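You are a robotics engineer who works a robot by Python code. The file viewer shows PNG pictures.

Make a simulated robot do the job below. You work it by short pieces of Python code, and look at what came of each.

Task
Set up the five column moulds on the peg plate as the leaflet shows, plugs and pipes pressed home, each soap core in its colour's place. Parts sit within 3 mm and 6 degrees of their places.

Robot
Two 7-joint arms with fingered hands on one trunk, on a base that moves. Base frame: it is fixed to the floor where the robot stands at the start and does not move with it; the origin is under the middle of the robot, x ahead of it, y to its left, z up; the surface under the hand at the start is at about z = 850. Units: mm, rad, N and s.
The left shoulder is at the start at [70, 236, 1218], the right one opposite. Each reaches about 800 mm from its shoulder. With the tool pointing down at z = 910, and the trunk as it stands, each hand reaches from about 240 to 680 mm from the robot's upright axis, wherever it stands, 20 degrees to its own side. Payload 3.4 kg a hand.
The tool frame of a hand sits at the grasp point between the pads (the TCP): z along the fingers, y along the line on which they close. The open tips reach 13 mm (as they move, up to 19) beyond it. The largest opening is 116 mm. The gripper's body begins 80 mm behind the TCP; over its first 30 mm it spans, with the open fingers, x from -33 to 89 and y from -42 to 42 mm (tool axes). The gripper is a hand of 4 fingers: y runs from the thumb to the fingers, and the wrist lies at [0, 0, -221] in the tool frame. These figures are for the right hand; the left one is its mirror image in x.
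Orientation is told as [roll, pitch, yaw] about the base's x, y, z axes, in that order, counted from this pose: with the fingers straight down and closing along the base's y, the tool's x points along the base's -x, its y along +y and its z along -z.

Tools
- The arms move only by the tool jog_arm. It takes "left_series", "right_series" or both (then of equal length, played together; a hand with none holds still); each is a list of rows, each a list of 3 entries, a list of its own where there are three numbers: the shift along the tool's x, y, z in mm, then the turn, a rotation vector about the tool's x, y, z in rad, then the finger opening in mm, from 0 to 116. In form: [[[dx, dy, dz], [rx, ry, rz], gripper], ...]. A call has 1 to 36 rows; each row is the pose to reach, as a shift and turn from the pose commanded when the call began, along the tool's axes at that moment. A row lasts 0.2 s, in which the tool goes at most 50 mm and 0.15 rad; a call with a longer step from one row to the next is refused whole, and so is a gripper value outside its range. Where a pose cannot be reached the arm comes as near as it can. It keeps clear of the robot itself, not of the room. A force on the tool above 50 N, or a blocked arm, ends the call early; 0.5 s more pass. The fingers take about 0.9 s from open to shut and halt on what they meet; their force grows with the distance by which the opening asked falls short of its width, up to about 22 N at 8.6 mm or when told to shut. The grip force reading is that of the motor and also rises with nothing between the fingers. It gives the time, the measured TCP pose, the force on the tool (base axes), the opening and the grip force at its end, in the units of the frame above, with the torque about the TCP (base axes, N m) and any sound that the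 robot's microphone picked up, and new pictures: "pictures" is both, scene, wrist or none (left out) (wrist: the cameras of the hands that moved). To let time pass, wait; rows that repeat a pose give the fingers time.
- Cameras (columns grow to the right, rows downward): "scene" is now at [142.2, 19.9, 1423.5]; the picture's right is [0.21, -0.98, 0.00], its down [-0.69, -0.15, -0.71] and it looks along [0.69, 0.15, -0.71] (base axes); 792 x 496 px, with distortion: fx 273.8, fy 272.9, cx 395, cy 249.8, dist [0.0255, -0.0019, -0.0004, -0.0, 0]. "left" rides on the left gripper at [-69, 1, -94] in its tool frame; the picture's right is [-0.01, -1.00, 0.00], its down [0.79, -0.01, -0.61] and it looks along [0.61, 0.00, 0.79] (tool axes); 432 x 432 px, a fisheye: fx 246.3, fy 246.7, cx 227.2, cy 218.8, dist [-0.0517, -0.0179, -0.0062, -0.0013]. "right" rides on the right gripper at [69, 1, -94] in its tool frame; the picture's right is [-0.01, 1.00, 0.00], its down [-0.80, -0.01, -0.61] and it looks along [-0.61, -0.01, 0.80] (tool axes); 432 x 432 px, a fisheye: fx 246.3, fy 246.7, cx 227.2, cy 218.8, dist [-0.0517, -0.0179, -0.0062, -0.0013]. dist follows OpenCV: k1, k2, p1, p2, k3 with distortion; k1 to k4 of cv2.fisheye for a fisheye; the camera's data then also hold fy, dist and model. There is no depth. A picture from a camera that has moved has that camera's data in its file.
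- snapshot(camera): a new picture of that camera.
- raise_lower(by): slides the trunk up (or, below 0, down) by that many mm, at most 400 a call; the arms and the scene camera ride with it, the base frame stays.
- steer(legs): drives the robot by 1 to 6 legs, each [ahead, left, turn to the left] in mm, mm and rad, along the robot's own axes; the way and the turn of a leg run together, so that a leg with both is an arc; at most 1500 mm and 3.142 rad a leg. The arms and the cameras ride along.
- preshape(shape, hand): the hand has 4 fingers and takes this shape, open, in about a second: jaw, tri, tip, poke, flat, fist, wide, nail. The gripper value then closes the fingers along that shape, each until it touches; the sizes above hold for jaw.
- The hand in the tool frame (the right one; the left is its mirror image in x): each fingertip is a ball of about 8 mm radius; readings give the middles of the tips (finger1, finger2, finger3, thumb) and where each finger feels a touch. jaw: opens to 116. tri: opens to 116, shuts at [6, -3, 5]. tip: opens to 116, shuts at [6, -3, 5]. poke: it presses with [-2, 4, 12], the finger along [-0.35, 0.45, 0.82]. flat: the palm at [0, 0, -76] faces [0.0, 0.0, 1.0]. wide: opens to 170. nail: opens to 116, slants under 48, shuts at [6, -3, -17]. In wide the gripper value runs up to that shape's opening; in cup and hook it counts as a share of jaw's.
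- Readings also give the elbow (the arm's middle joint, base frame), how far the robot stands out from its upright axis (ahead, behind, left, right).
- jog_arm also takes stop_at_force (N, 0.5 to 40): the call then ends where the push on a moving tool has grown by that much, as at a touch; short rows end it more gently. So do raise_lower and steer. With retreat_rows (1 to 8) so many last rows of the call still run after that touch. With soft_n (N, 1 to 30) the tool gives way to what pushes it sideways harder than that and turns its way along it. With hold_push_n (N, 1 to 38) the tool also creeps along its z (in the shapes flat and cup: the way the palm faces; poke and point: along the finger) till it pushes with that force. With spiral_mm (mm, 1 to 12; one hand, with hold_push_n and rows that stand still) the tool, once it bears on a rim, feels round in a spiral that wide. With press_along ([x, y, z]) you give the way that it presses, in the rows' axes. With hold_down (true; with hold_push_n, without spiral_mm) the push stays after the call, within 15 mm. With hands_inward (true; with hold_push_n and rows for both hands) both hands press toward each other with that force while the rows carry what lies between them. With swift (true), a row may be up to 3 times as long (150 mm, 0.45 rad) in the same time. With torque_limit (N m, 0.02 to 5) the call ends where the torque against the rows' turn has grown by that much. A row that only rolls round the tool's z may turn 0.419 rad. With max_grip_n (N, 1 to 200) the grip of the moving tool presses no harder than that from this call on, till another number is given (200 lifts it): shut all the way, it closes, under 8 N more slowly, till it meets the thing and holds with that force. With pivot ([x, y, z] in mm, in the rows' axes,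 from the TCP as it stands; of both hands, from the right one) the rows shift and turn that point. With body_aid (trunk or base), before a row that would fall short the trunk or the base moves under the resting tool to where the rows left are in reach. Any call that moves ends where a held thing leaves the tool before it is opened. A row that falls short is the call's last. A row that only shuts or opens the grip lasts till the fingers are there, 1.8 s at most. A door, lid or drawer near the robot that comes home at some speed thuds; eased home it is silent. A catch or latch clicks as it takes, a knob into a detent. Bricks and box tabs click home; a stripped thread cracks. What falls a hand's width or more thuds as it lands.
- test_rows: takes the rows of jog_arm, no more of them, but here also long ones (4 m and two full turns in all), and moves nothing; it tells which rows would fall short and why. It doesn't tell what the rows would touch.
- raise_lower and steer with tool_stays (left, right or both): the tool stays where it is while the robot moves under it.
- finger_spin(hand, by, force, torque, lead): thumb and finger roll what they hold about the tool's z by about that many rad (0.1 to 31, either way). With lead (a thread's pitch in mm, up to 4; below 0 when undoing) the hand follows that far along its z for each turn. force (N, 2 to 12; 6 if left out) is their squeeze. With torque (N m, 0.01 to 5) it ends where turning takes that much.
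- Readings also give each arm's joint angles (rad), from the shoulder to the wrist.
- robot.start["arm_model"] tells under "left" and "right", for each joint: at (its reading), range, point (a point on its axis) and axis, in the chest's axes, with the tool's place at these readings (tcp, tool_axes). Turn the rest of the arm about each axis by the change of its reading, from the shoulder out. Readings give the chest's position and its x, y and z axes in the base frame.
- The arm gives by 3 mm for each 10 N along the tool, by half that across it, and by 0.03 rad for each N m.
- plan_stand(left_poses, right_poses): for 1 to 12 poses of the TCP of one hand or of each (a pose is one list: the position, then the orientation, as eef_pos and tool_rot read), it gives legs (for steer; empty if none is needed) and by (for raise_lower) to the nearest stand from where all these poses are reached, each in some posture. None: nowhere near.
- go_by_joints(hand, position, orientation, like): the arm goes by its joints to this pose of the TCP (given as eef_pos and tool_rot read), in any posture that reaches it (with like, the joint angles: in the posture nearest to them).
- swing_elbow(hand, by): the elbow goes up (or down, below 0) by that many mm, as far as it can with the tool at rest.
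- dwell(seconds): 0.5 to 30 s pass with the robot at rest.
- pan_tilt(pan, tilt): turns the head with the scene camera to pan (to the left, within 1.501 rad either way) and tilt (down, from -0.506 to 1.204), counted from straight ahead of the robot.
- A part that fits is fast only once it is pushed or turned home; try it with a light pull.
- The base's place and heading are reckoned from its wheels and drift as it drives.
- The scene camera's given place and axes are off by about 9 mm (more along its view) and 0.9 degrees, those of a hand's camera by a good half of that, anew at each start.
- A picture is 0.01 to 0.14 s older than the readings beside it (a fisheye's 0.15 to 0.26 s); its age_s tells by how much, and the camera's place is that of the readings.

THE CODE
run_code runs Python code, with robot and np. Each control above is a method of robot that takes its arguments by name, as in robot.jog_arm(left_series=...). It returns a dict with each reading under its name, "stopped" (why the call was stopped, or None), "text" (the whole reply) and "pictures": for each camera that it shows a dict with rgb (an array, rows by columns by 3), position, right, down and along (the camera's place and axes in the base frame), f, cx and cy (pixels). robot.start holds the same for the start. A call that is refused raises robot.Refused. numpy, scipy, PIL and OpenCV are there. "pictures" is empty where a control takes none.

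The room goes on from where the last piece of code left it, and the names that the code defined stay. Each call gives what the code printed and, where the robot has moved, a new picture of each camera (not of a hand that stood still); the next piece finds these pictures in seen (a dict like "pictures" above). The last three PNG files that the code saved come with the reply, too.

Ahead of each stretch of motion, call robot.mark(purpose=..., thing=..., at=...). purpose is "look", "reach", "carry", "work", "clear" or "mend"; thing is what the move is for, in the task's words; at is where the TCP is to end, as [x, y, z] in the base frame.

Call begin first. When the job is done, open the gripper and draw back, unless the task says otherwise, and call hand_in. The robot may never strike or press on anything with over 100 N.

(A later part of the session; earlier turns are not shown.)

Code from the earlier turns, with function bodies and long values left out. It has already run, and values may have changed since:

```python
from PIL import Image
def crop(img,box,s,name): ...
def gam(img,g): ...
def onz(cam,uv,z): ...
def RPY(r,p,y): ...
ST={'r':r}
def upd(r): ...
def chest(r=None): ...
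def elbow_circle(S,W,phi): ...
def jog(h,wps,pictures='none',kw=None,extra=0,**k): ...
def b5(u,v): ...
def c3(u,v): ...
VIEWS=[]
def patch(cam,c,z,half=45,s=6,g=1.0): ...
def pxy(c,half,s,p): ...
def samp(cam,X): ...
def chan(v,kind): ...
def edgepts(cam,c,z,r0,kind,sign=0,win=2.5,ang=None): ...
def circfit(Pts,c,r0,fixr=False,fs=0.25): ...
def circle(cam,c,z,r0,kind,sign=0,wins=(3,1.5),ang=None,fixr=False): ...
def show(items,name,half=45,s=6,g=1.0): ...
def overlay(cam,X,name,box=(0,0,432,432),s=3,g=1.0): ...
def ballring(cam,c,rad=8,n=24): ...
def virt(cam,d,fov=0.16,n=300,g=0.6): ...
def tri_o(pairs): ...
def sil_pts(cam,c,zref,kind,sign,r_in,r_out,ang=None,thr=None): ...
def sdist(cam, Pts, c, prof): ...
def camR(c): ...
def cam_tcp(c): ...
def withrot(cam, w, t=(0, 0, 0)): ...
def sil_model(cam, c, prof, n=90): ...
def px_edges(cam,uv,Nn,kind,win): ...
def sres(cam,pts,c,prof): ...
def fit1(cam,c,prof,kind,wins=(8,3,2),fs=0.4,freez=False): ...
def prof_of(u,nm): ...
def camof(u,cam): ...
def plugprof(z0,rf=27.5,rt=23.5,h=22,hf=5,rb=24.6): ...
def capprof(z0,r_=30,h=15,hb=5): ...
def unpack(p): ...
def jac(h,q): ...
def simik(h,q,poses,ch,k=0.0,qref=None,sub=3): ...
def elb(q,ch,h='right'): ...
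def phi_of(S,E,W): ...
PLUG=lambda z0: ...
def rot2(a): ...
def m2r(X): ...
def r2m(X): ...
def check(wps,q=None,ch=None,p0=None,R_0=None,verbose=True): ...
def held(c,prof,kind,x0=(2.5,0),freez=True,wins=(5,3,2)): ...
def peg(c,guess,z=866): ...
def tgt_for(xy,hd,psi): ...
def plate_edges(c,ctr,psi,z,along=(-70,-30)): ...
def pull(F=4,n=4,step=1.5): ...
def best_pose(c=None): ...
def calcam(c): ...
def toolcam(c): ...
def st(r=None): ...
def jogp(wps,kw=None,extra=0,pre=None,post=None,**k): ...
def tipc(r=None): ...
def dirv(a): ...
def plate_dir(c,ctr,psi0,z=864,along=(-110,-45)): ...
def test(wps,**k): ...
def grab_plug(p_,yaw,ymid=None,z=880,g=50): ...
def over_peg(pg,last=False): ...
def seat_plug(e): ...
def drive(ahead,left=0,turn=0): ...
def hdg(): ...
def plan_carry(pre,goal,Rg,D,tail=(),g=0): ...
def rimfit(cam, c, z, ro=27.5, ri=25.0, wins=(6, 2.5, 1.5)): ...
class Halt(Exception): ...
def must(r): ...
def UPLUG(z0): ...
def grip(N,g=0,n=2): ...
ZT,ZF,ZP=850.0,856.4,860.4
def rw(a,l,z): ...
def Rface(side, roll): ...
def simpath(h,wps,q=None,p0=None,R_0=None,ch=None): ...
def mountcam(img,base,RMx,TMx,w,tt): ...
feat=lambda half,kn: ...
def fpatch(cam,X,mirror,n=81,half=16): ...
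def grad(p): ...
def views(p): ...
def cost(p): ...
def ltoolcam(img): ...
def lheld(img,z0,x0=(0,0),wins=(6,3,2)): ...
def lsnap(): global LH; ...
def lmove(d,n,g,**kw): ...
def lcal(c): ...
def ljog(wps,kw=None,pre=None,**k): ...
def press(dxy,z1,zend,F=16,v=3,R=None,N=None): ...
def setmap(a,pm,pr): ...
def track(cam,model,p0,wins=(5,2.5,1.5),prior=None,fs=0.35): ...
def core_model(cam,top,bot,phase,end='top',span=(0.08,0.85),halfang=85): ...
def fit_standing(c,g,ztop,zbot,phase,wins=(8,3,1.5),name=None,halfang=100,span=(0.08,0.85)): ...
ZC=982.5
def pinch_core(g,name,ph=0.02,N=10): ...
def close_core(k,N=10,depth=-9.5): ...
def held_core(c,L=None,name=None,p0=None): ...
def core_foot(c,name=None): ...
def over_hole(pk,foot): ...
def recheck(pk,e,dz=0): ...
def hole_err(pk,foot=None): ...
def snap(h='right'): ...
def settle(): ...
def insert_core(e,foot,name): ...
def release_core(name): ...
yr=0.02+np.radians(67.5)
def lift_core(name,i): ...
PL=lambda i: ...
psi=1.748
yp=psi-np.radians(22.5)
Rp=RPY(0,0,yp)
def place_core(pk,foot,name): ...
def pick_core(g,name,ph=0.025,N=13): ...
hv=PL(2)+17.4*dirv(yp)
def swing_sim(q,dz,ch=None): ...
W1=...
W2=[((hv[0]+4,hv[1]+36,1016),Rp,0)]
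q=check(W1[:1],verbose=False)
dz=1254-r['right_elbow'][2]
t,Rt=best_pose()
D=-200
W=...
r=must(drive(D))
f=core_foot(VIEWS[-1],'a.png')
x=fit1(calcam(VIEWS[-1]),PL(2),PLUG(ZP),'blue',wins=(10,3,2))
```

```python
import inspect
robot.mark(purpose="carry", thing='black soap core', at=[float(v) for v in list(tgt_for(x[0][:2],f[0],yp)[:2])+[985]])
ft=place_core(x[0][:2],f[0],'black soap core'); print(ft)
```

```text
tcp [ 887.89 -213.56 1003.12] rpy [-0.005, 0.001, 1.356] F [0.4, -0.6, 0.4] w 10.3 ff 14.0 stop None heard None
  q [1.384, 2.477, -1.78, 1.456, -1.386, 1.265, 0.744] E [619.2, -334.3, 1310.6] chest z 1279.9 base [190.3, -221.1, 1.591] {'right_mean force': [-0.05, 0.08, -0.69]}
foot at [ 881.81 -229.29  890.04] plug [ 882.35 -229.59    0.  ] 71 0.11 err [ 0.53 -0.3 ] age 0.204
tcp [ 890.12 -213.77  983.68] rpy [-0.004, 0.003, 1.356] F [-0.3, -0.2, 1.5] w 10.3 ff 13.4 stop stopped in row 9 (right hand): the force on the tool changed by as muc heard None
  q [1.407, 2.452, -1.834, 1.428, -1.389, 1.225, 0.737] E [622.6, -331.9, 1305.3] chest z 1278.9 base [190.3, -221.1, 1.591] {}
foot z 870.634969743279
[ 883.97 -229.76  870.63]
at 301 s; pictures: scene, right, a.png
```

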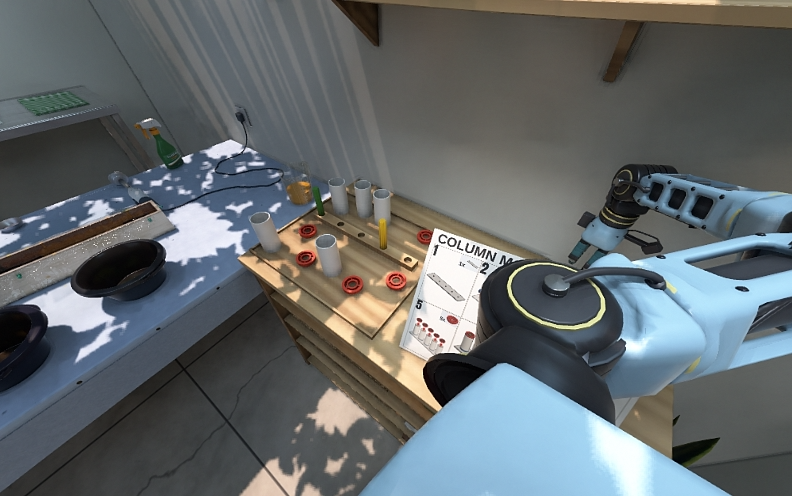

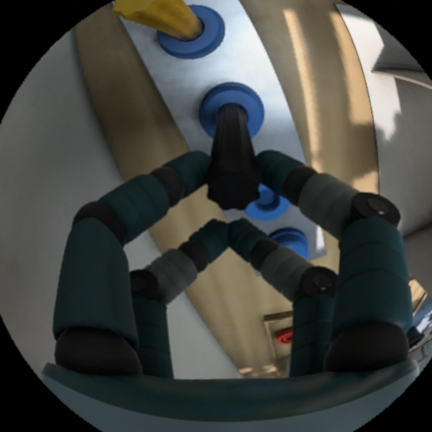

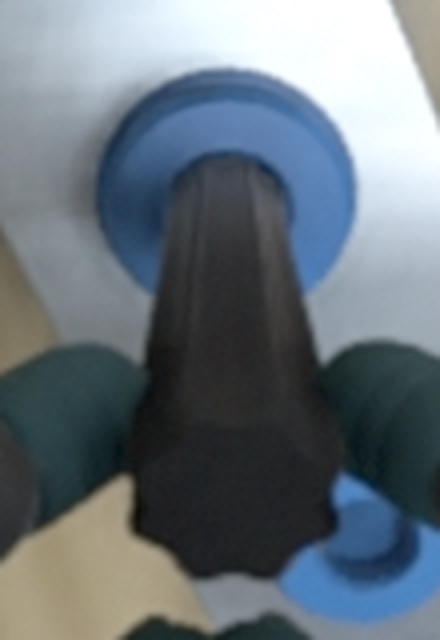

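```python
g=np.array([728.,274.]); T=g+19*dirv(yr); t,Rt=best_pose(); Rr_=RPY(0,0,yr)
W=[((t[0],t[1],1028),Rt,42),((860,60,1030),None,42),((T[0]+5,T[1]-25,1024),Rr_,40),((T[0],T[1],1015),Rr_,40)]
q=check(W,verbose=True)
check([((T[0],T[1],972),Rr_,40)],q=q,p0=np.array([T[0],T[1],1015]),R_0=Rr_,verbose=False)
```

```text
[ 887. -189. 1028.] E [ 627. -331. 1322.] phi 71 [125, 94] 156 [ 1.33  2.46 -1.69  1.5  -1.37  1.31  0.82]
[ 879. -111. 1029.] E [ 652. -301. 1322.] phi 72 [127, 80] 160 [ 1.29  2.32 -1.63  1.55 -1.38  1.31  1.01]
[ 870.  -33. 1029.] E [ 676. -259. 1316.] phi 74 [116, 73] 165 [ 1.26  2.14 -1.55  1.53 -1.4   1.34  1.18]
[ 861.   44. 1030.] E [ 696. -206. 1303.] phi 77 [104, 72] 169 [ 1.25  1.93 -1.47  1.43 -1.44  1.39  1.3 ]
[ 829.  114. 1028.] E [ 703. -160. 1290.] phi 81 [93, 80] 146 [ 1.25  1.75 -1.4   1.4  -1.49  1.43  1.5 ]
[ 789.  182. 1026.] E [ 701. -108. 1274.] phi 86 [79, 94] 115 [ 1.27  1.56 -1.36  1.34 -1.56  1.48  1.68]
[ 750.  250. 1024.] E [ 684.  -48. 1260.] phi 91 [64, 113] 104 [ 1.31  1.32 -1.34  1.18 -1.62  1.53  1.81]
[ 735.  292. 1015.] E [ 662.   -4. 1252.] phi 94 [53, 131] 128 [ 1.33  1.14 -1.34  0.98 -1.66  1.53  1.79]
worst leaflet/shelf/limit/reach/hand [ 53.    71.     0.09 536.55 101.97] end E [ 662.   -4. 1252.] phi 94 [ 1.33  1.14 -1.34  0.98 -1.66  1.53  1.79]
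worst leaflet/shelf/limit/reach/hand [ 39.   133.     0.5  541.65 129.2 ] end E [ 657.    0. 1238.] phi 90 [ 1.25  1.11 -1.36  0.93 -1.64  1.43  1.78]
at 301 s; pictures: none, as the robot has not moved
```

```python
release_core('black soap core'); st()
robot.mark(purpose="reach", thing='second yellow soap core', at=[float(T[0]),float(T[1]),973])
must(jogp(W[1:],v=40,blend=25)); settle(); st()
p,e,fr=fit_standing(VIEWS[-1],g,ZC,872,0.025,wins=(12,6,3,1.5),name='a.png'); print(p,e,fr)
```

```text
tcp [ 889.08 -213.66 1026.24] rpy [-0.005, 0.002, 1.356] F [0.6, -0.2, 0.6] w 42.2 ff 0.1 stop None heard None
  q [1.33, 2.489, -1.721, 1.463, -1.347, 1.299, 0.737] E [619.6, -332.6, 1322.6] chest z 1278.9 base [190.3, -221.1, 1.591] {}
tcp [ 737.47  292.75 1016.51] rpy [-0.001, -0.002, 1.204] F [0.0, 0.7, 0.6] w 40.3 ff 0.1 stop None heard None
  q [1.307, 1.154, -1.304, 0.99, -1.676, 1.531, 1.785] E [663.9, -4.4, 1253.8] chest z 1281.7 base [190.3, -221.1, 1.591] {'right_mean force': [-0.06, -0.07, 0.08]}
[730.24 271.54   0.01  -0.02  -0.46  -2.34] 0.24 0.85
at 307 s; pictures: scene, right, a.png
```

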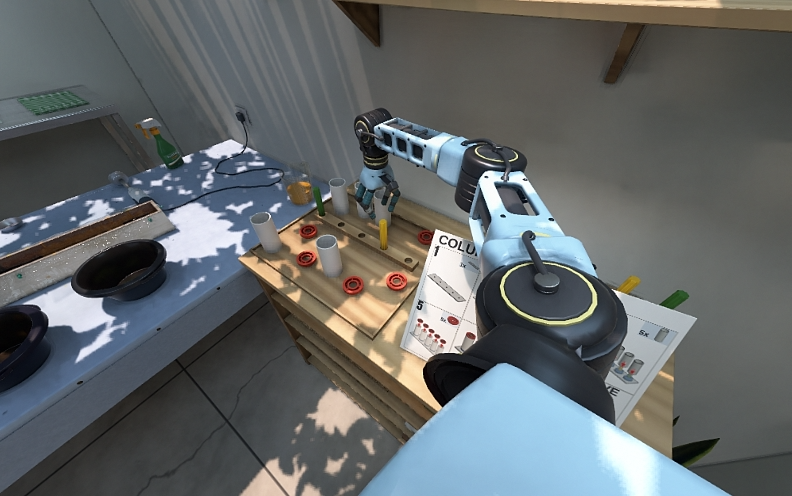

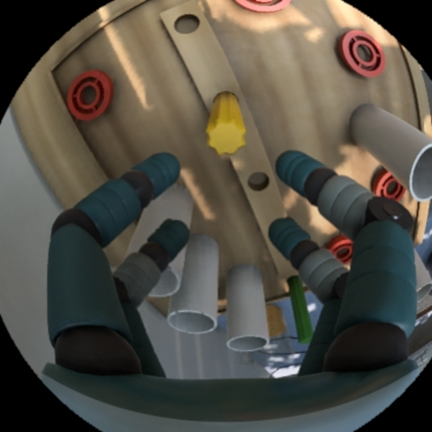

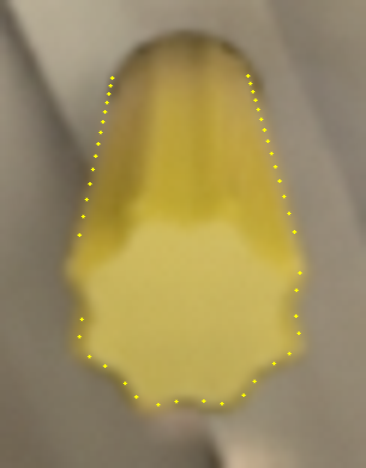

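```python
g=p[:2].copy(); pick_core(g,'second yellow soap core')
t,Rt=best_pose(); pk=np.array([883.0,-229.5])+85*dirv(psi); H=pk+17.4*dirv(yp)+[4,40]; print(pk,H)
W=[((t[0],t[1],1024),Rt,0),((770,215,1026),None,0),((850,70,1024),Rp,0),((H[0],H[1],1016),Rp,0)]
check(W,verbose=False)
```

```text
core top in tool [ 18.54  -0.91 -10.28] 0.09 0.84
tcp [735.63 289.4  972.18] rpy [0.001, 0.0, 1.193] F [0.1, -0.5, -0.4] w 11.4 ff 12.2 stop None heard None
  q [1.218, 1.138, -1.316, 0.967, -1.655, 1.431, 1.785] E [660.9, -4.6, 1239.3] chest z 1281.7 base [190.3, -221.1, 1.591] {'right_mean force': [0.04, 0.0, 0.04]}
  tips [[19.3, 19.4, 3.5], [-19.2, 5.3, 4.5], [-18.6, -4.2, 3.9], [17.4, -14.0, 3.8]] touch [[18.1, 13.9, 4.0], None, None, [18.9, -8.1, 3.8]] (array([ 3.08,  3.45, 22.67]), np.float64(3.9))
[ 868.02 -145.83] [875.74 -88.83]
worst leaflet/shelf/limit/reach/hand [ 43.    63.     0.31 537.52 101.1 ] end E [ 660. -282. 1333.] phi 66 [ 1.2   2.26 -1.64  1.54 -1.32  1.23  1.04]
at 311 s; pictures: scene, right, a.png
```

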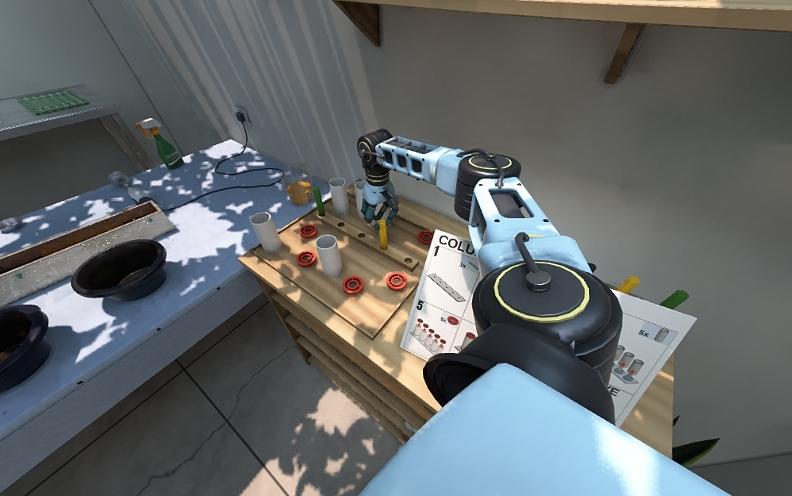

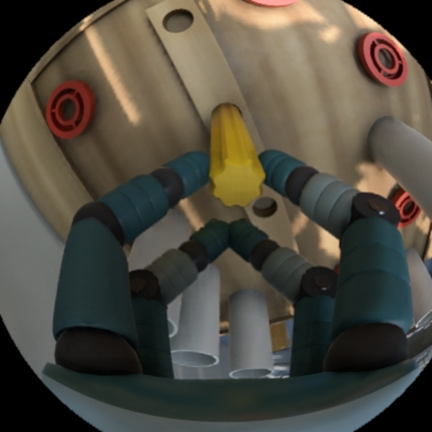

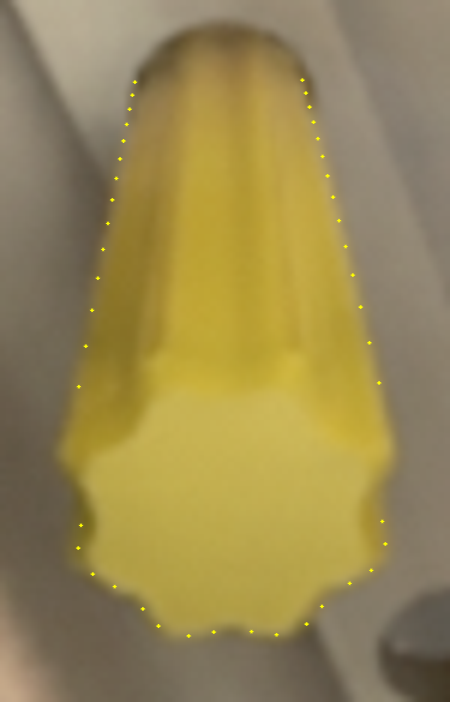

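```python
robot.mark(purpose="carry", thing='second yellow soap core', at=[float(H[0]-4),float(H[1]-40),984])
must(jogp([((t[0],t[1],1018),Rt,0)],v=13))
must(jogp([((770,215,1026),None,0),((850,70,1024),Rp,0),((H[0],H[1],1016),Rp,0)],v=25,blend=25)); settle(); st()
f=core_foot(VIEWS[-1],'a.png'); print(f); x=fit1(calcam(VIEWS[-1]),pk,PLUG(ZP),'blue',wins=(8,4,2)); print(x[0],len(x[1]),x[2])
```

```text
tcp [ 876.82  -87.71 1016.43] rpy [-0.001, 0.002, 1.354] F [-0.1, -0.5, -0.1] w 11.4 ff 13.3 stop None heard None
  q [1.258, 2.258, -1.651, 1.539, -1.358, 1.258, 1.049] E [655.3, -285.4, 1325.4] chest z 1282.4 base [190.3, -221.1, 1.591] {'right_mean force': [0.11, -0.03, -0.23]}
(array([ 18.7 ,  -0.69, 111.32]), array([ 18.74,   2.05, -11.67]), 0.17, 0.88)
[ 869.52 -146.39    0.  ] 90 0.09264849613647126
at 317 s; pictures: scene, right, a.png
```

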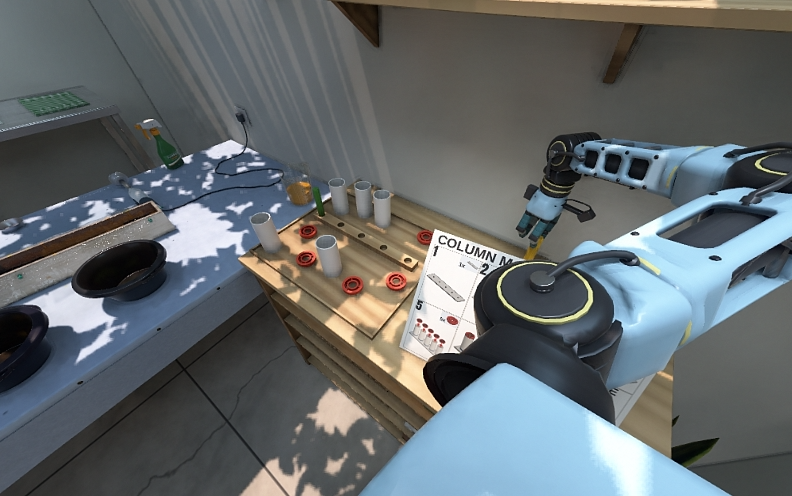

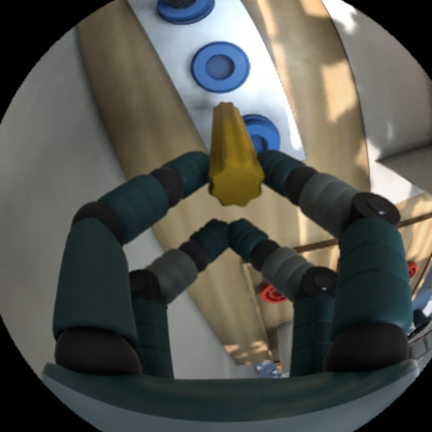

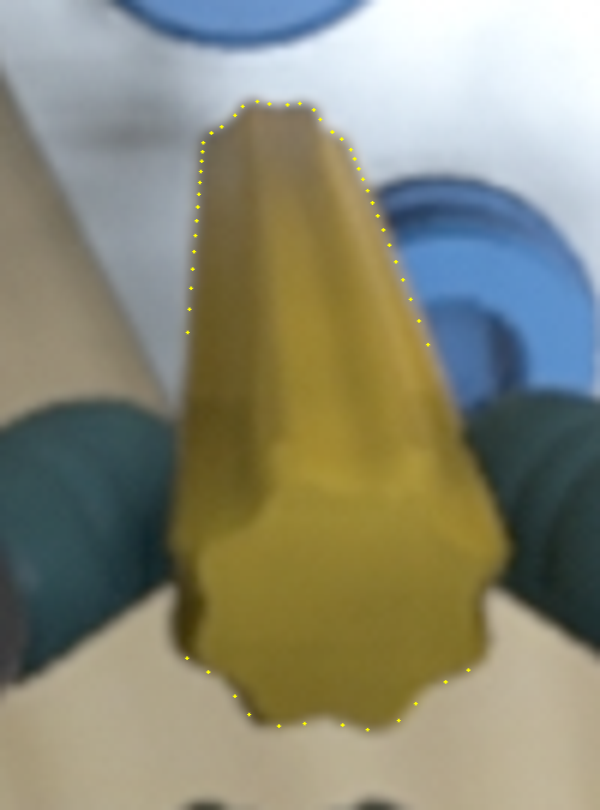

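```python
ft=place_core(x[0][:2],f[0],'second yellow soap core'); print(ft); P1=x[0][:2].copy()
# plan next
g=np.array([724.,549.]); T=g+19*dirv(yr); t,Rt=best_pose()
for D in (280,300):
    W=plan_carry([((t[0],t[1],1028),Rt,42),((850,80,1030),None,42)],(T[0],T[1],1015),Rr_,D,tail=[((T[0],T[1],972),Rr_,40)],g=40)
```

```text
tcp [ 872.31 -128.87 1002.15] rpy [0.007, -0.004, 1.356] F [0.0, -0.1, 0.0] w 11.3 ff 12.8 stop None heard None
  q [1.286, 2.349, -1.728, 1.562, -1.351, 1.218, 0.965] E [644.2, -302.2, 1320.7] chest z 1279.8 base [190.3, -221.1, 1.591] {'right_mean force': [-0.14, -0.28, -0.34]}
foot at [ 868.34 -146.74  890.76] plug [ 868.24 -146.44    0.  ] 68 0.09 err [-0.1  0.3] age 0.183
tcp [ 871.48 -127.87  995.45] rpy [0.006, -0.002, 1.355] F [0.4, 0.2, 0.3] w 10.8 ff 13.6 stop stopped in row 5 (right hand): the force on the tool changed by as muc heard None
  q [1.286, 2.344, -1.745, 1.566, -1.351, 1.199, 0.969] E [646.7, -302.5, 1324.4] chest z 1279.7 base [190.3, -221.1, 1.591] {}
foot z 884.0823690563684
Traceback (most recent call last):
  File "code127", line 1, in <module>
    ft=place_core(x[0][:2],f[0],'second yellow soap core'); print(ft); P1=x[0][:2].copy()
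  File "code113", line 9, in place_core
    if not (867<z<875): raise Halt('not in')
                        ^^^^^^^^^^^^^^^^^^^^
Halt: not in
at 321 s; pictures: scene, right, a.png
```

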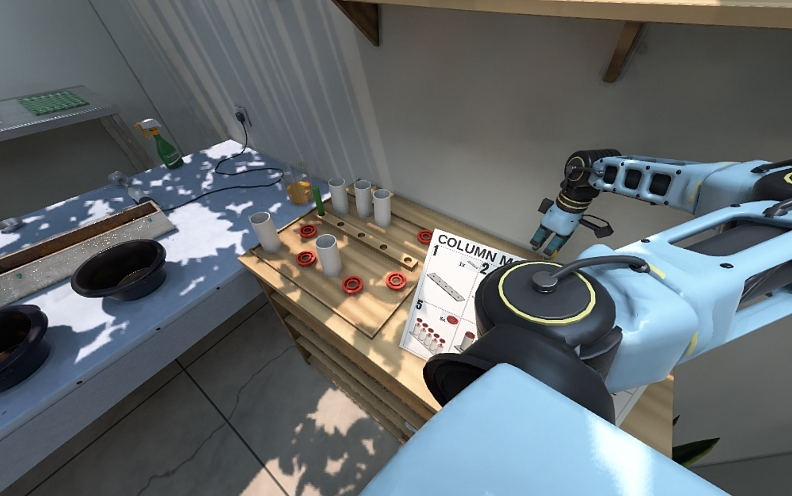

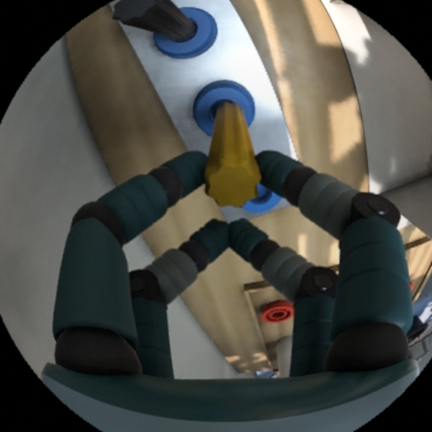

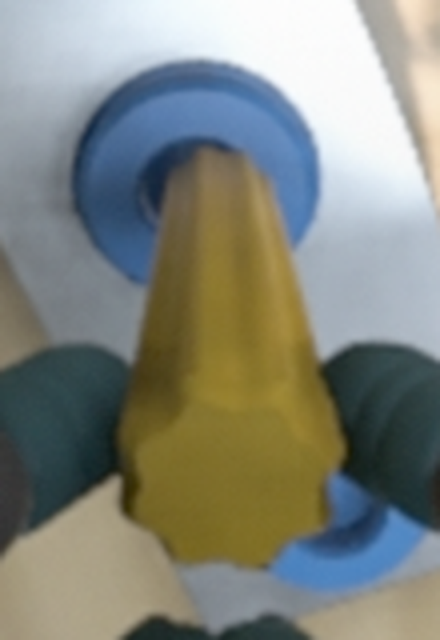

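```python
snap(); c=VIEWS[-1]
print(len(VIEWS)); 
for k in range(-5,0):
    cc=VIEWS[k]; 
    try:
        ff=core_foot(cc,name=('b.png' if k==-1 else None)); print(k,cc['tcp'],ff)
    except Exception as e: print(k,e)
    xx=fit1(calcam(cc),P1 if 'P1' in globals() else x[0][:2],PLUG(ZP),'blue',wins=(6,3,2)); print('   plug',xx[0],len(xx[1]),xx[2])
print(ST['r']['right_fingertips'],ST['r'].get('right_touch'))
crop(gam(VIEWS[-3]['rgb'],0.7),(175,65,285,225),5,'a.png'); crop(gam(VIEWS[-1]['rgb'],0.7),(175,65,285,225),5,'c.png')
```

```text
126
-5 [ 876.4  -88.5 1016.6] (array([ 18.7 ,  -0.69, 111.32]), array([ 18.74,   2.05, -11.67]), 0.17, 0.88)
   plug [ 869.52 -146.39    0.  ] 90 0.09267832582355705
-4 [ 873.5 -129.5 1003.1] (array([ 19.35,  -0.58, 112.56]), array([ 17.96,   1.94, -10.44]), 0.19, 0.88)
   plug [ 868.5  -146.98   -0.  ] 68 0.11141018467472422
-3 [ 873.4 -129.7 1003. ] (array([ 22.71,  -0.56, 115.3 ]), array([16.11,  1.9 , -7.7 ]), 0.35, 0.81)
   plug [ 868.24 -146.44    0.  ] 68 0.09146556750917044
-2 [ 871.1 -127.1  995.6] (array([ 20.45,   2.37, 112.79]), array([ 17.48,   0.78, -10.21]), 0.32, 0.69)
   plug [ 869.06 -145.42    0.  ] 68 0.08485345963063678
-1 [ 871.1 -127.1  995.6] (array([ 20.5 ,   2.31, 112.77]), array([ 17.49,   0.77, -10.23]), 0.32, 0.69)
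   plug [ 869.04 -145.42    0.  ] 68 0.0960847005882123
[[19.1, 17.9, 4.1], [-19.2, 5.3, 4.5], [-18.6, -4.2, 3.9], [17.4, -14.0, 3.8]] [[17.8, 12.1, 2.2], None, None, [19.0, -9.3, 4.3]]
at 321 s; pictures: b.png, a.png, c.png
```

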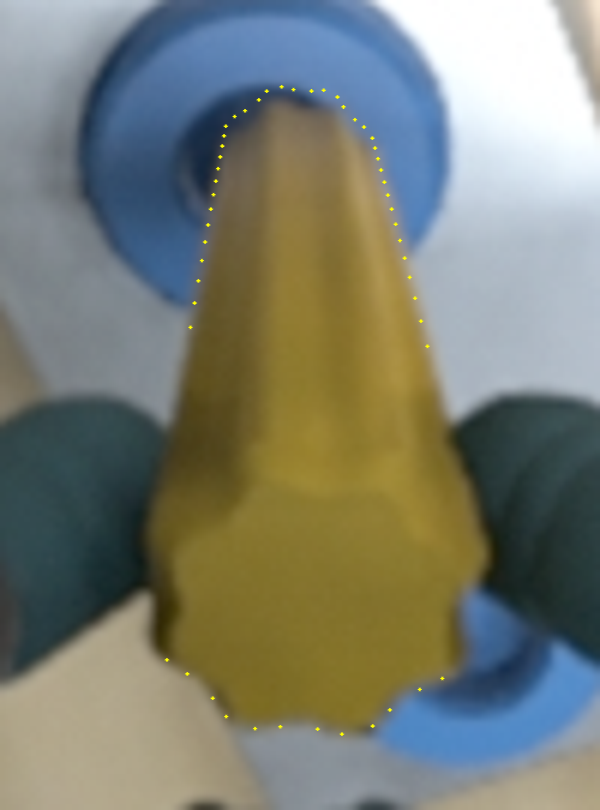

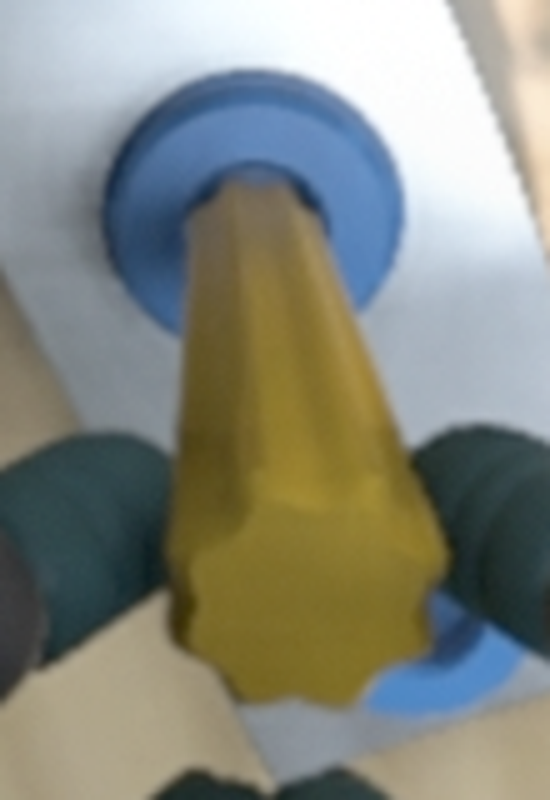

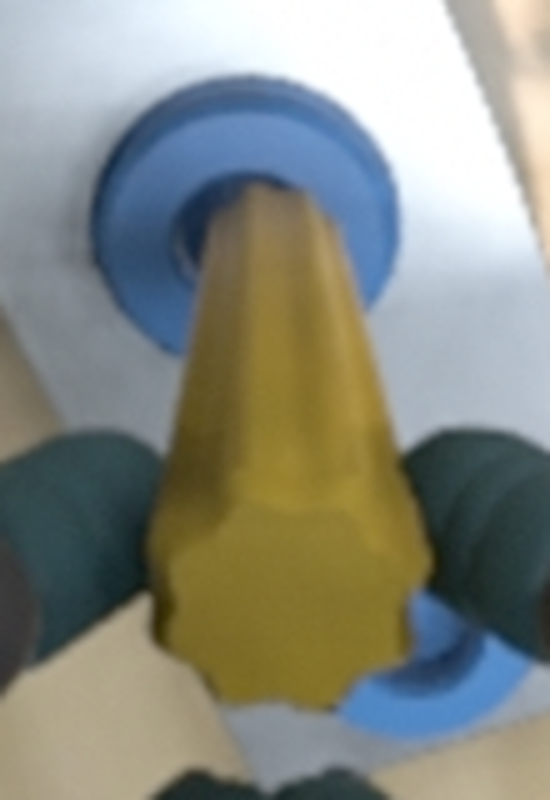

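```python
for k in (-3,-1):
    cc=VIEWS[k]; t,Rt=best_pose(cc); xx=fit1(calcam(cc),x[0][:2],PLUG(ZP),'blue',wins=(6,3,2))[0]
    ck=calcam(cc); tt,RR=cam_tcp(cc)
    print(k,'plug top in tool',RR.T@(np.r_[xx[:2],ZP+24.3]-tt), Rt.T@(np.r_[xx[:2],ZP+24.3]-t))
```

```text
-3 plug top in tool [ 18.98  -1.99 116.54] [ 18.45  -0.56 117.39]
-1 plug top in tool [ 17.16  -1.58 110.57] [ 17.91  -2.03 110.7 ]
at 321 s; pictures: none, as the robot has not moved
```

```python
t,Rt=best_pose(); d=Rt@np.array([-0.8,-4.0,0]); robot.mark(purpose="mend", thing='second yellow soap core', at=[float(t[0]+d[0]),float(t[1]+d[1]),984])
must(jogp([((t[0],t[1],t[2]+3),Rt,0),((t[0]+d[0],t[1]+d[1],t[2]+3),None,0)],v=3,blend=1,ease=False)); settle(); st()
cc=VIEWS[-1]; ff=core_foot(cc,name='b.png'); print(ff)
t,Rt=best_pose(cc); xx=fit1(calcam(cc),x[0][:2],PLUG(ZP),'blue',wins=(6,3,2))[0]; print('plug top in tool',Rt.T@(np.r_[xx[:2],ZP+24.3]-t))
crop(gam(cc['rgb'],0.7),(175,65,285,225),5,'c.png')
```

```text
tcp [ 874.35 -127.84  998.59] rpy [0.006, -0.005, 1.356] F [-0.9, 0.4, -0.2] w 10.7 ff 13.2 stop None heard None
  q [1.285, 2.335, -1.738, 1.546, -1.344, 1.206, 0.958] E [645.5, -304.7, 1322.3] chest z 1279.8 base [190.3, -221.1, 1.591] {'right_mean force': [0.24, -0.04, -0.64]}
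(array([ 22.4 ,   3.41, 114.21]), array([16.69,  0.78, -8.79]), 0.28, 0.81)
plug top in tool [ 19.16   1.64 113.82]
at 322 s; pictures: scene, right, b.png, c.png
```

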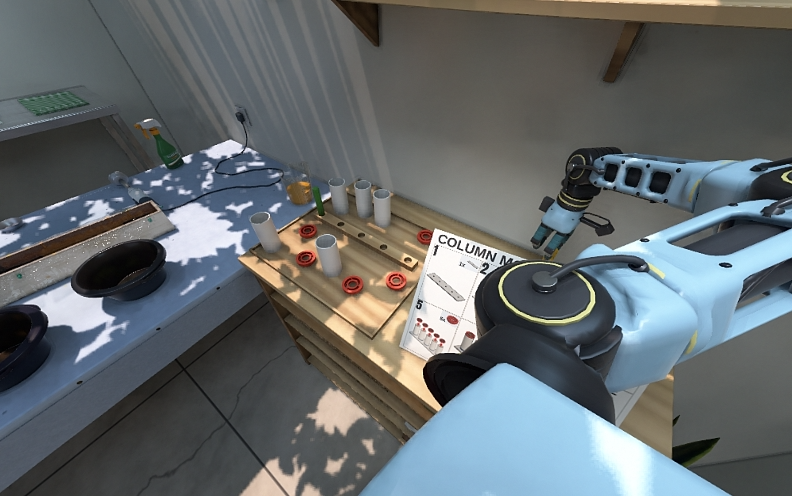

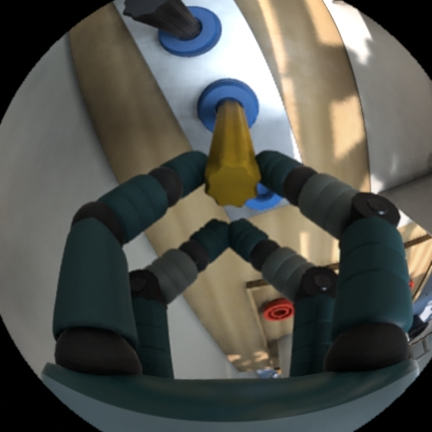

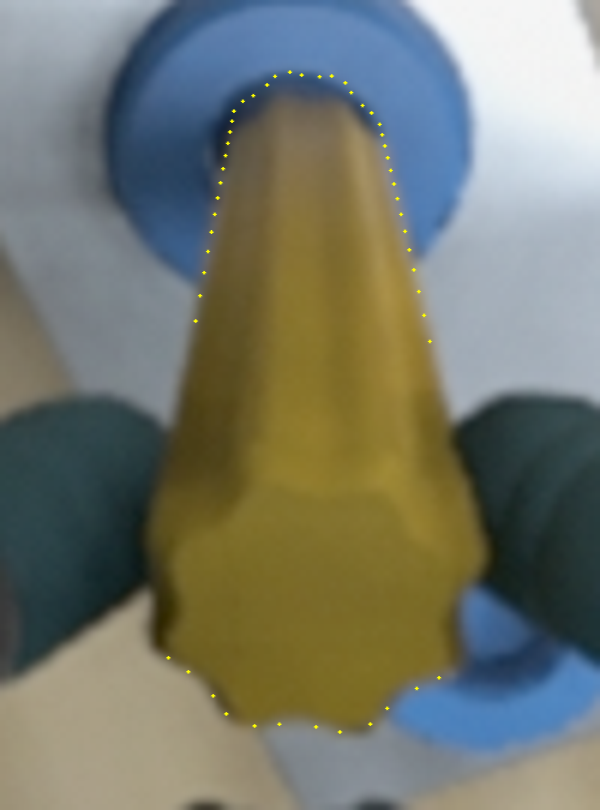

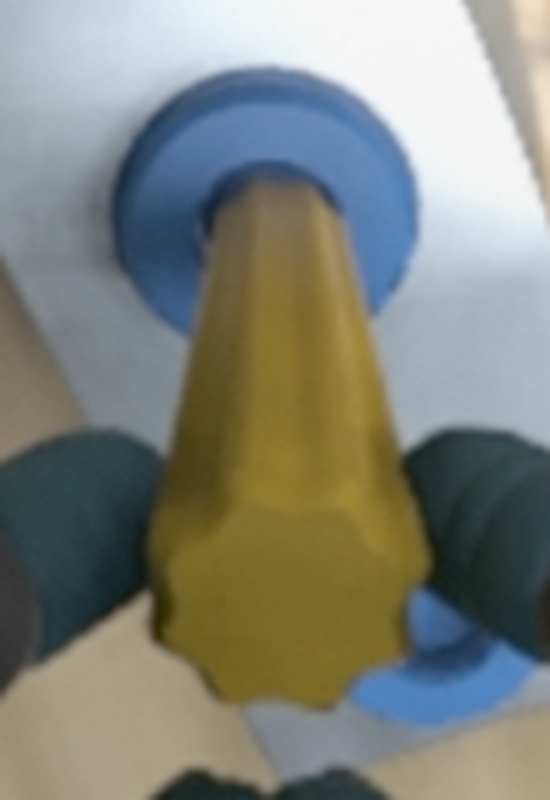

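```python
t,Rt=best_pose(); d=Rt@np.array([0.3,-1.5,0]); foot=np.array([18.9,3.3,111.3])
robot.mark(purpose="carry", thing='second yellow soap core', at=[float(t[0]+d[0]),float(t[1]+d[1]),983])
r=press(d[:2],t[2]-0.5,ZP+4+foot[2],F=4,v=3); t,Rt=best_pose(); print('foot',t+Rt@foot)
crop(gam(VIEWS[-1]['rgb'],0.7),(175,65,285,225),5,'c.png')
```

```text
tcp [ 875.8  -127.47  983.87] rpy [0.007, -0.002, 1.354] F [-0.1, 0.5, 1.4] w 10.7 ff 13.3 stop stopped in row 8 (right hand): the force on the tool changed by as muc heard None
  q [1.292, 2.313, -1.782, 1.527, -1.34, 1.169, 0.953] E [649.1, -302.1, 1319.4] chest z 1279.7 base [190.3, -221.1, 1.591] {}
foot [ 867.77 -144.81  872.56]
at 324 s; pictures: scene, right, c.png
```

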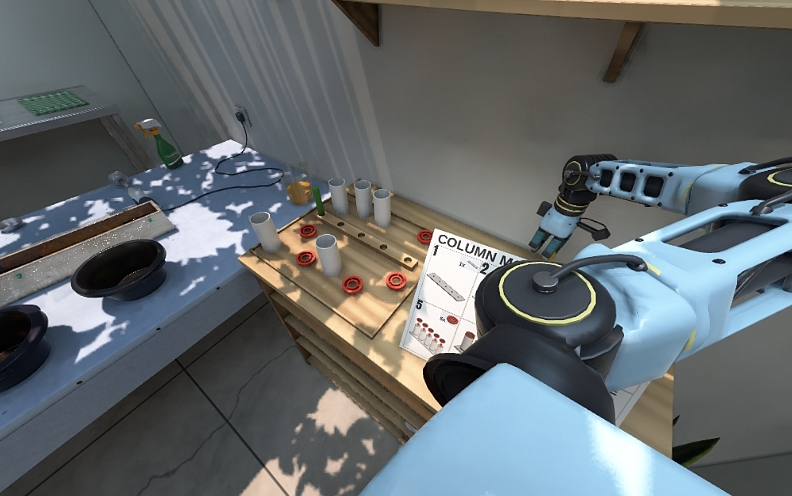

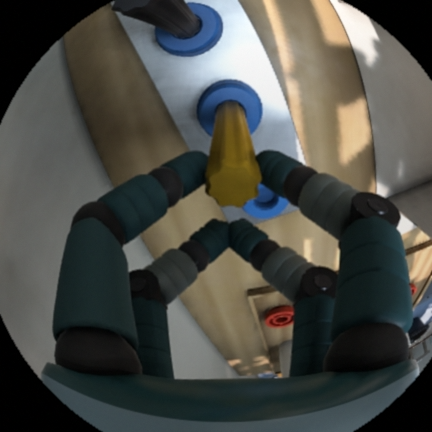

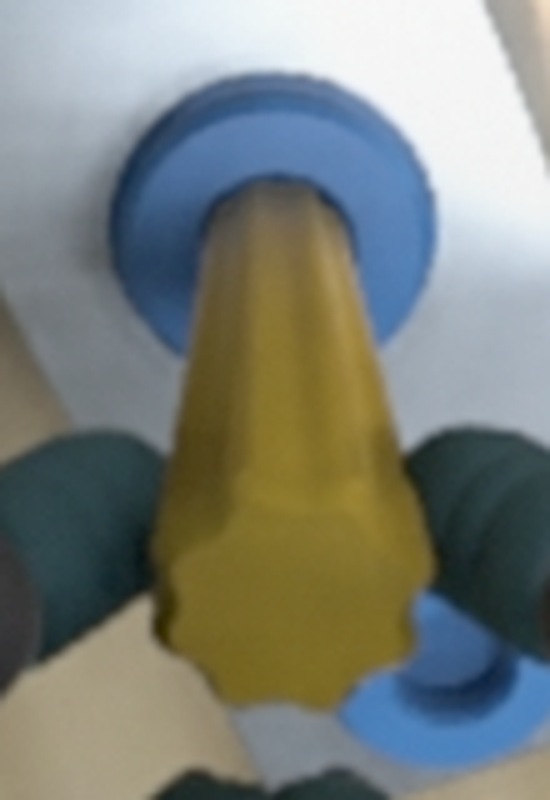

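```python
g=np.array([724.,549.]); T=g+19*dirv(yr); t,Rt=best_pose()
for D in (280,310):
    W=plan_carry([((t[0],t[1],1028),Rt,42),((850,80,1030),None,42)],(T[0],T[1],1018),Rr_,D,tail=[((T[0],T[1],972),Rr_,40)],g=40)
print(W)
```

```text
worst leaflet/shelf/limit/reach/hand [ 52.    65.     0.23 533.99 108.55] end E [ 664.   -9. 1250.] phi 95 [ 1.29  1.15 -1.28  1.   -1.69  1.55  1.8 ]
drive clearance [ 52.   131.   124.69]
worst leaflet/shelf/limit/reach/hand [143.   134.     0.48 539.41 389.06] end E [ 654.  275. 1236.] phi 92 [ 1.21  1.12 -1.3   0.95 -1.67  1.44  1.78]
worst leaflet/shelf/limit/reach/hand [ 59.    65.     0.23 510.28  96.25] end E [ 681.  -42. 1255.] phi 92 [ 1.25  1.29 -1.28  1.19 -1.65  1.53  1.85]
drive clearance [ 59.   119.   100.73]
worst leaflet/shelf/limit/reach/hand [149.   121.     0.5  515.94 389.06] end E [ 672.  272. 1243.] phi 88 [ 1.17  1.26 -1.31  1.15 -1.63  1.41  1.84]
[((np.float64(875.8028193895217), np.float64(-127.46800754771263), 1028), array([[-0.21, -0.98, -0.01],
       [-0.98,  0.21,  0.  ],
       [-0.  ,  0.01, -1.  ]]), 42), ((850, 80, 1030), None, 42), ((np.float64(737.1811928606651), np.float64(256.7588775539444), np.float64(1018.0)), array([[-0.36, -0.93,  0.  ],
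       [-0.93,  0.36,  0.  ],
       [ 0.  ,  0.  , -1.  ]]), 40)]
at 324 s; pictures: none, as the robot has not moved
```

```python
D=290; W=plan_carry([((t[0],t[1],1028),Rt,42),((850,80,1030),None,42)],(T[0],T[1],1018),Rr_,D,g=40)
release_core('second yellow soap core')
robot.mark(purpose="reach", thing='second green soap core', at=[float(T[0]),float(T[1]),973])
must(jogp(W[1:],v=40,blend=25)); must(drive(D)); settle()
p,e,fr=fit_standing(VIEWS[-1],g,ZC,872,0.025,wins=(12,6,3,1.5),name='a.png'); print(p,e,fr)
```

```text
worst leaflet/shelf/limit/reach/hand [ 53.    65.     0.23 526.02 104.83] end E [ 671.  -21. 1251.] phi 94 [ 1.28  1.2  -1.28  1.07 -1.67  1.54  1.82]
drive clearance [ 53.   127.   116.43]
tcp [ 730.45  563.95 1017.97] rpy [0.001, 0.001, 1.205] F [0.2, 0.2, -0.4] w 40.9 ff 0.1 stop None heard None
  q [1.279, 1.222, -1.283, 1.084, -1.665, 1.538, 1.813] E [662.4, 265.9, 1250.7] chest z 1278.5 base [182.2, 67.8, 1.594] {}
[730.35 544.93  10.12   1.12  -1.62  -0.13] 0.17 0.72
at 333 s; pictures: scene, right, left, a.png
```

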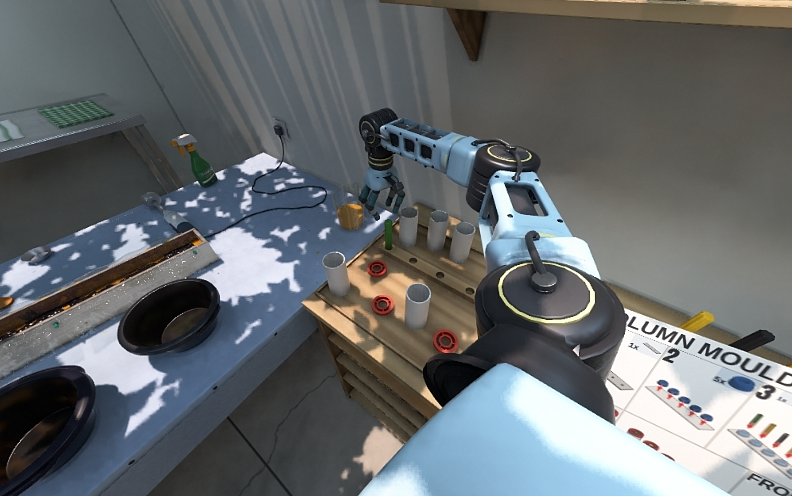

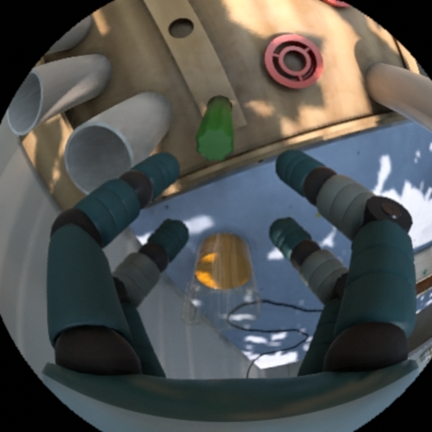

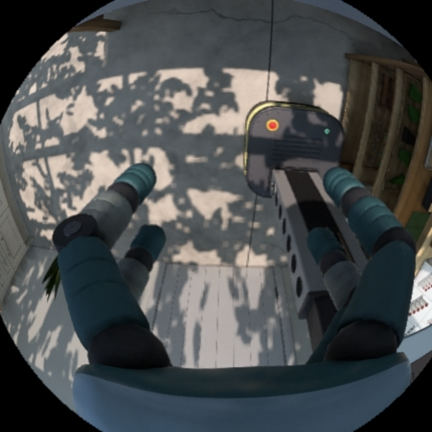

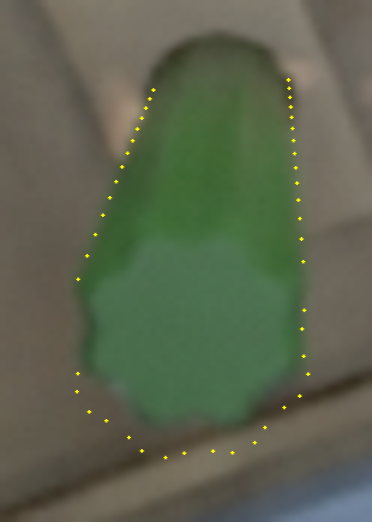

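```python
c=VIEWS[-1]; cc=calcam(c); g0=onz(cc,np.array([[216,143.]]),ZC)[0]; print(g0)
p,e,fr=fit_standing(c,g0[:2],ZC,872,0.025,wins=(4,2.5,1.5),name='a.png'); print(p,e,fr)
d0=onz(cc,np.array([[100,160.]]),976.4)[0]; print(d0, rimfit(cc,d0[:2],976.4))
```

```text
[730.03 546.13 982.5 ]
[730.56 545.59   5.24   0.1   -0.7    0.01] 0.16 0.67
[802.07 526.06 976.4 ] (array([805.93, 525.78,  26.43]), 0.12, 0.73)
at 333 s; pictures: a.png
```

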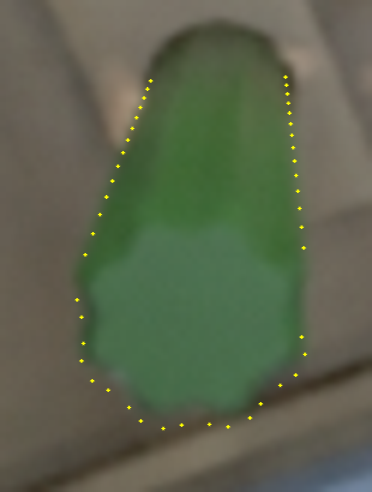

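```python
im=c['rgb'].astype(float); gm=(im[...,1]-im[...,0])/(im.sum(-1)+1)
Image.fromarray(np.clip((gm[85:175,185:250]+0.08)*900,0,255).astype(np.uint8)).resize((65*7,90*7),Image.BICUBIC).save('a.png')
```

```text
at 333 s; pictures: a.png
```

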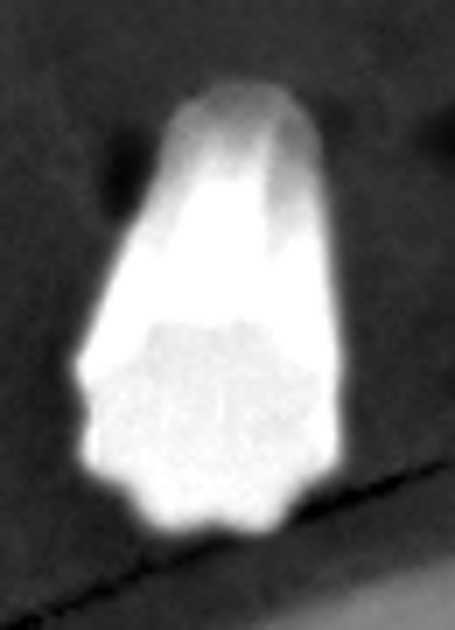

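```python
def chroma(c,kind='green'):
    o=dict(c); im=c['rgb'].astype(float); gm=(im[...,1]-im[...,0])/(im.sum(-1)+1)
    v=np.clip((gm+0.10)*700,0,255); v=np.clip(v**2/255,0,255)
    o['rgb']=np.repeat(v[...,None],3,2).astype(np.uint8); return o
p,e,fr=fit_standing(chroma(c),g0[:2],ZC,872,0.025,wins=(4,2.5,1.5),name='a.png'); print(p,e,fr)
```

```text
[731.01 546.15   0.21  -0.28  -0.17   1.65] 0.13 0.96
at 333 s; pictures: a.png
```

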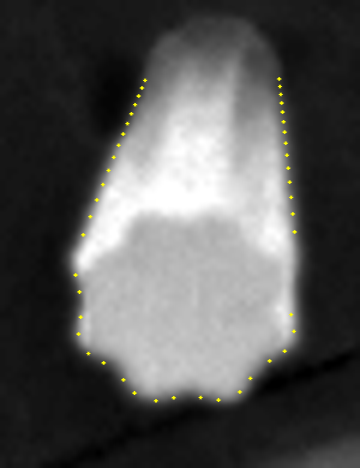

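```python
g=p[:2].copy(); y=0.025+np.radians(67.5); T=g+18.6*dirv(y)
robot.mark(purpose="reach", thing='second green soap core', at=[float(T[0]),float(T[1]),ZC-10])
must(jogp([((T[0],T[1],ZC+18),RPY(0,0,y),36),((T[0],T[1],ZC-9.5),None,36)],v=16,blend=4)); settle()
p,e,fr=fit_standing(chroma(VIEWS[-1]),g,ZC,872,0.025,wins=(6,3,1.5),name='a.png'); t,Rt=best_pose(); k=Rt.T@(np.r_[p[:2],ZC+p[2]]-t); print('core top in tool',k,e,fr); st()
if np.linalg.norm(k-[18.5,0,-9.5])<5 and fr>0.55:
    d=k-[18.4,0,-9.5]
    if np.abs(d[:2]).max()<1.6 and abs(d[2])<3: r=grip(13,n=4)
    else: r=close_core(k+[0.6,0,0],13)
```

```text
core top in tool [19.91  1.26 -9.66] 0.14 0.98
tcp [738.3  566.1  972.93] rpy [-0.001, 0.002, 1.205] F [0.2, 0.0, 0.1] w 35.4 ff 0.0 stop None heard None
  q [1.199, 1.183, -1.299, 1.0, -1.649, 1.435, 1.768] E [658.2, 272.2, 1239.3] chest z 1278.8 base [182.2, 67.8, 1.594] {'right_mean force': [-0.19, 0.0, -0.11]}
tcp [738.3  566.04 973.02] rpy [-0.001, 0.002, 1.205] F [0.7, -0.2, 1.4] w 7.6 ff 8.3 stop None heard None
  q [1.199, 1.183, -1.299, 1.0, -1.649, 1.435, 1.768] E [658.2, 272.2, 1239.3] chest z 1278.8 base [182.2, 67.8, 1.594] {'right_mean force': [-0.02, 0.18, 0.18]}
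  tips [[19.0, 19.6, 4.5], [-18.8, 7.3, 5.2], [-19.2, -7.3, 5.6], [17.3, -13.9, 4.5]] touch [[19.8, 13.8, 4.7], None, None, [19.8, -7.9, 4.7]] (array([ 2.58,  2.97, 22.91]), np.float64(4.9))
at 338 s; pictures: scene, right, a.png
```

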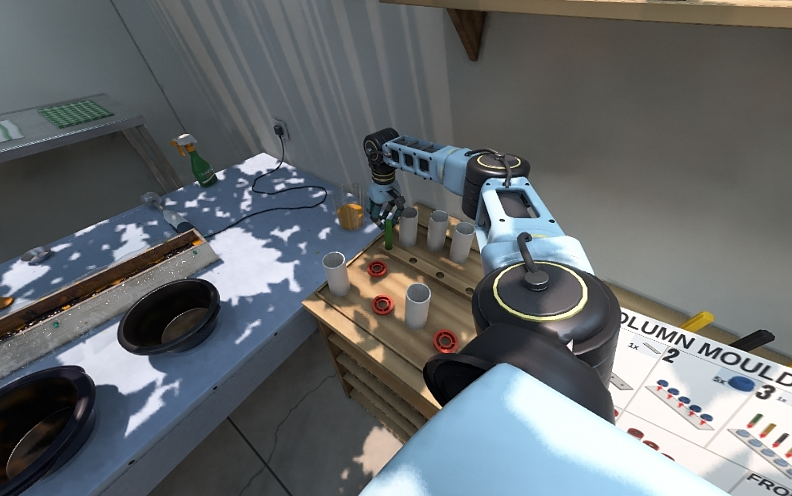

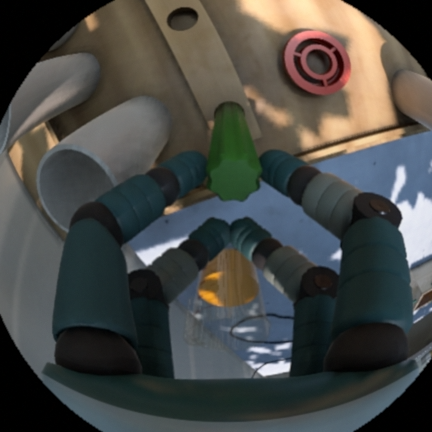

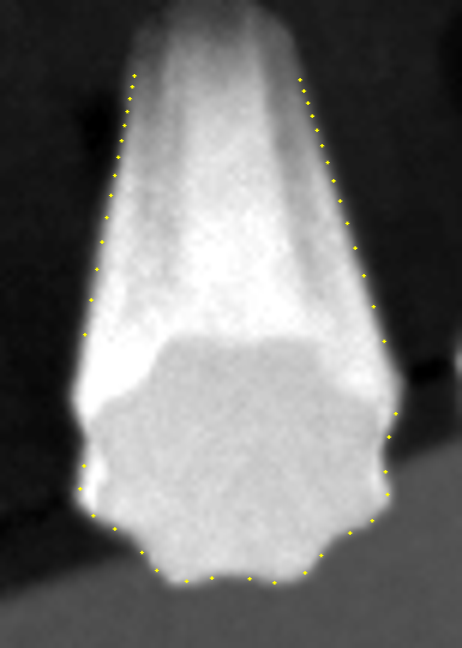

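```python
t,Rt=best_pose(); pk=np.array([854.,-62.5]); H=pk+17.4*dirv(yp)+[4,40]; D=-150
W=plan_carry([((t[0],t[1],1024),Rt,0),((742,330,1026),None,0)],(H[0],H[1],1016),Rp,D,tail=[((H[0]-4,H[1]-40,1005),Rp,0),((H[0]-4,H[1]-40,984),Rp,0)]); print([np.round(w[0]) for w in W])
```

```text
worst leaflet/shelf/limit/reach/hand [112.    63.     0.14 534.19 141.23] end E [ 627.  -31. 1331.] phi 68 [ 1.27  2.42 -1.7   1.62 -1.35  1.24  0.96]
drive clearance [131.    94.   161.99]
worst leaflet/shelf/limit/reach/hand [108.    95.     0.08 441.07 154.69] end E [ 619. -196. 1321.] phi 66 [ 1.32  2.48 -1.82  1.61 -1.37  1.16  0.88]
[array([ 738.,  566., 1024.]), array([ 742,  330, 1026]), array([ 858.,  144., 1016.])]
at 338 s; pictures: none, as the robot has not moved
```

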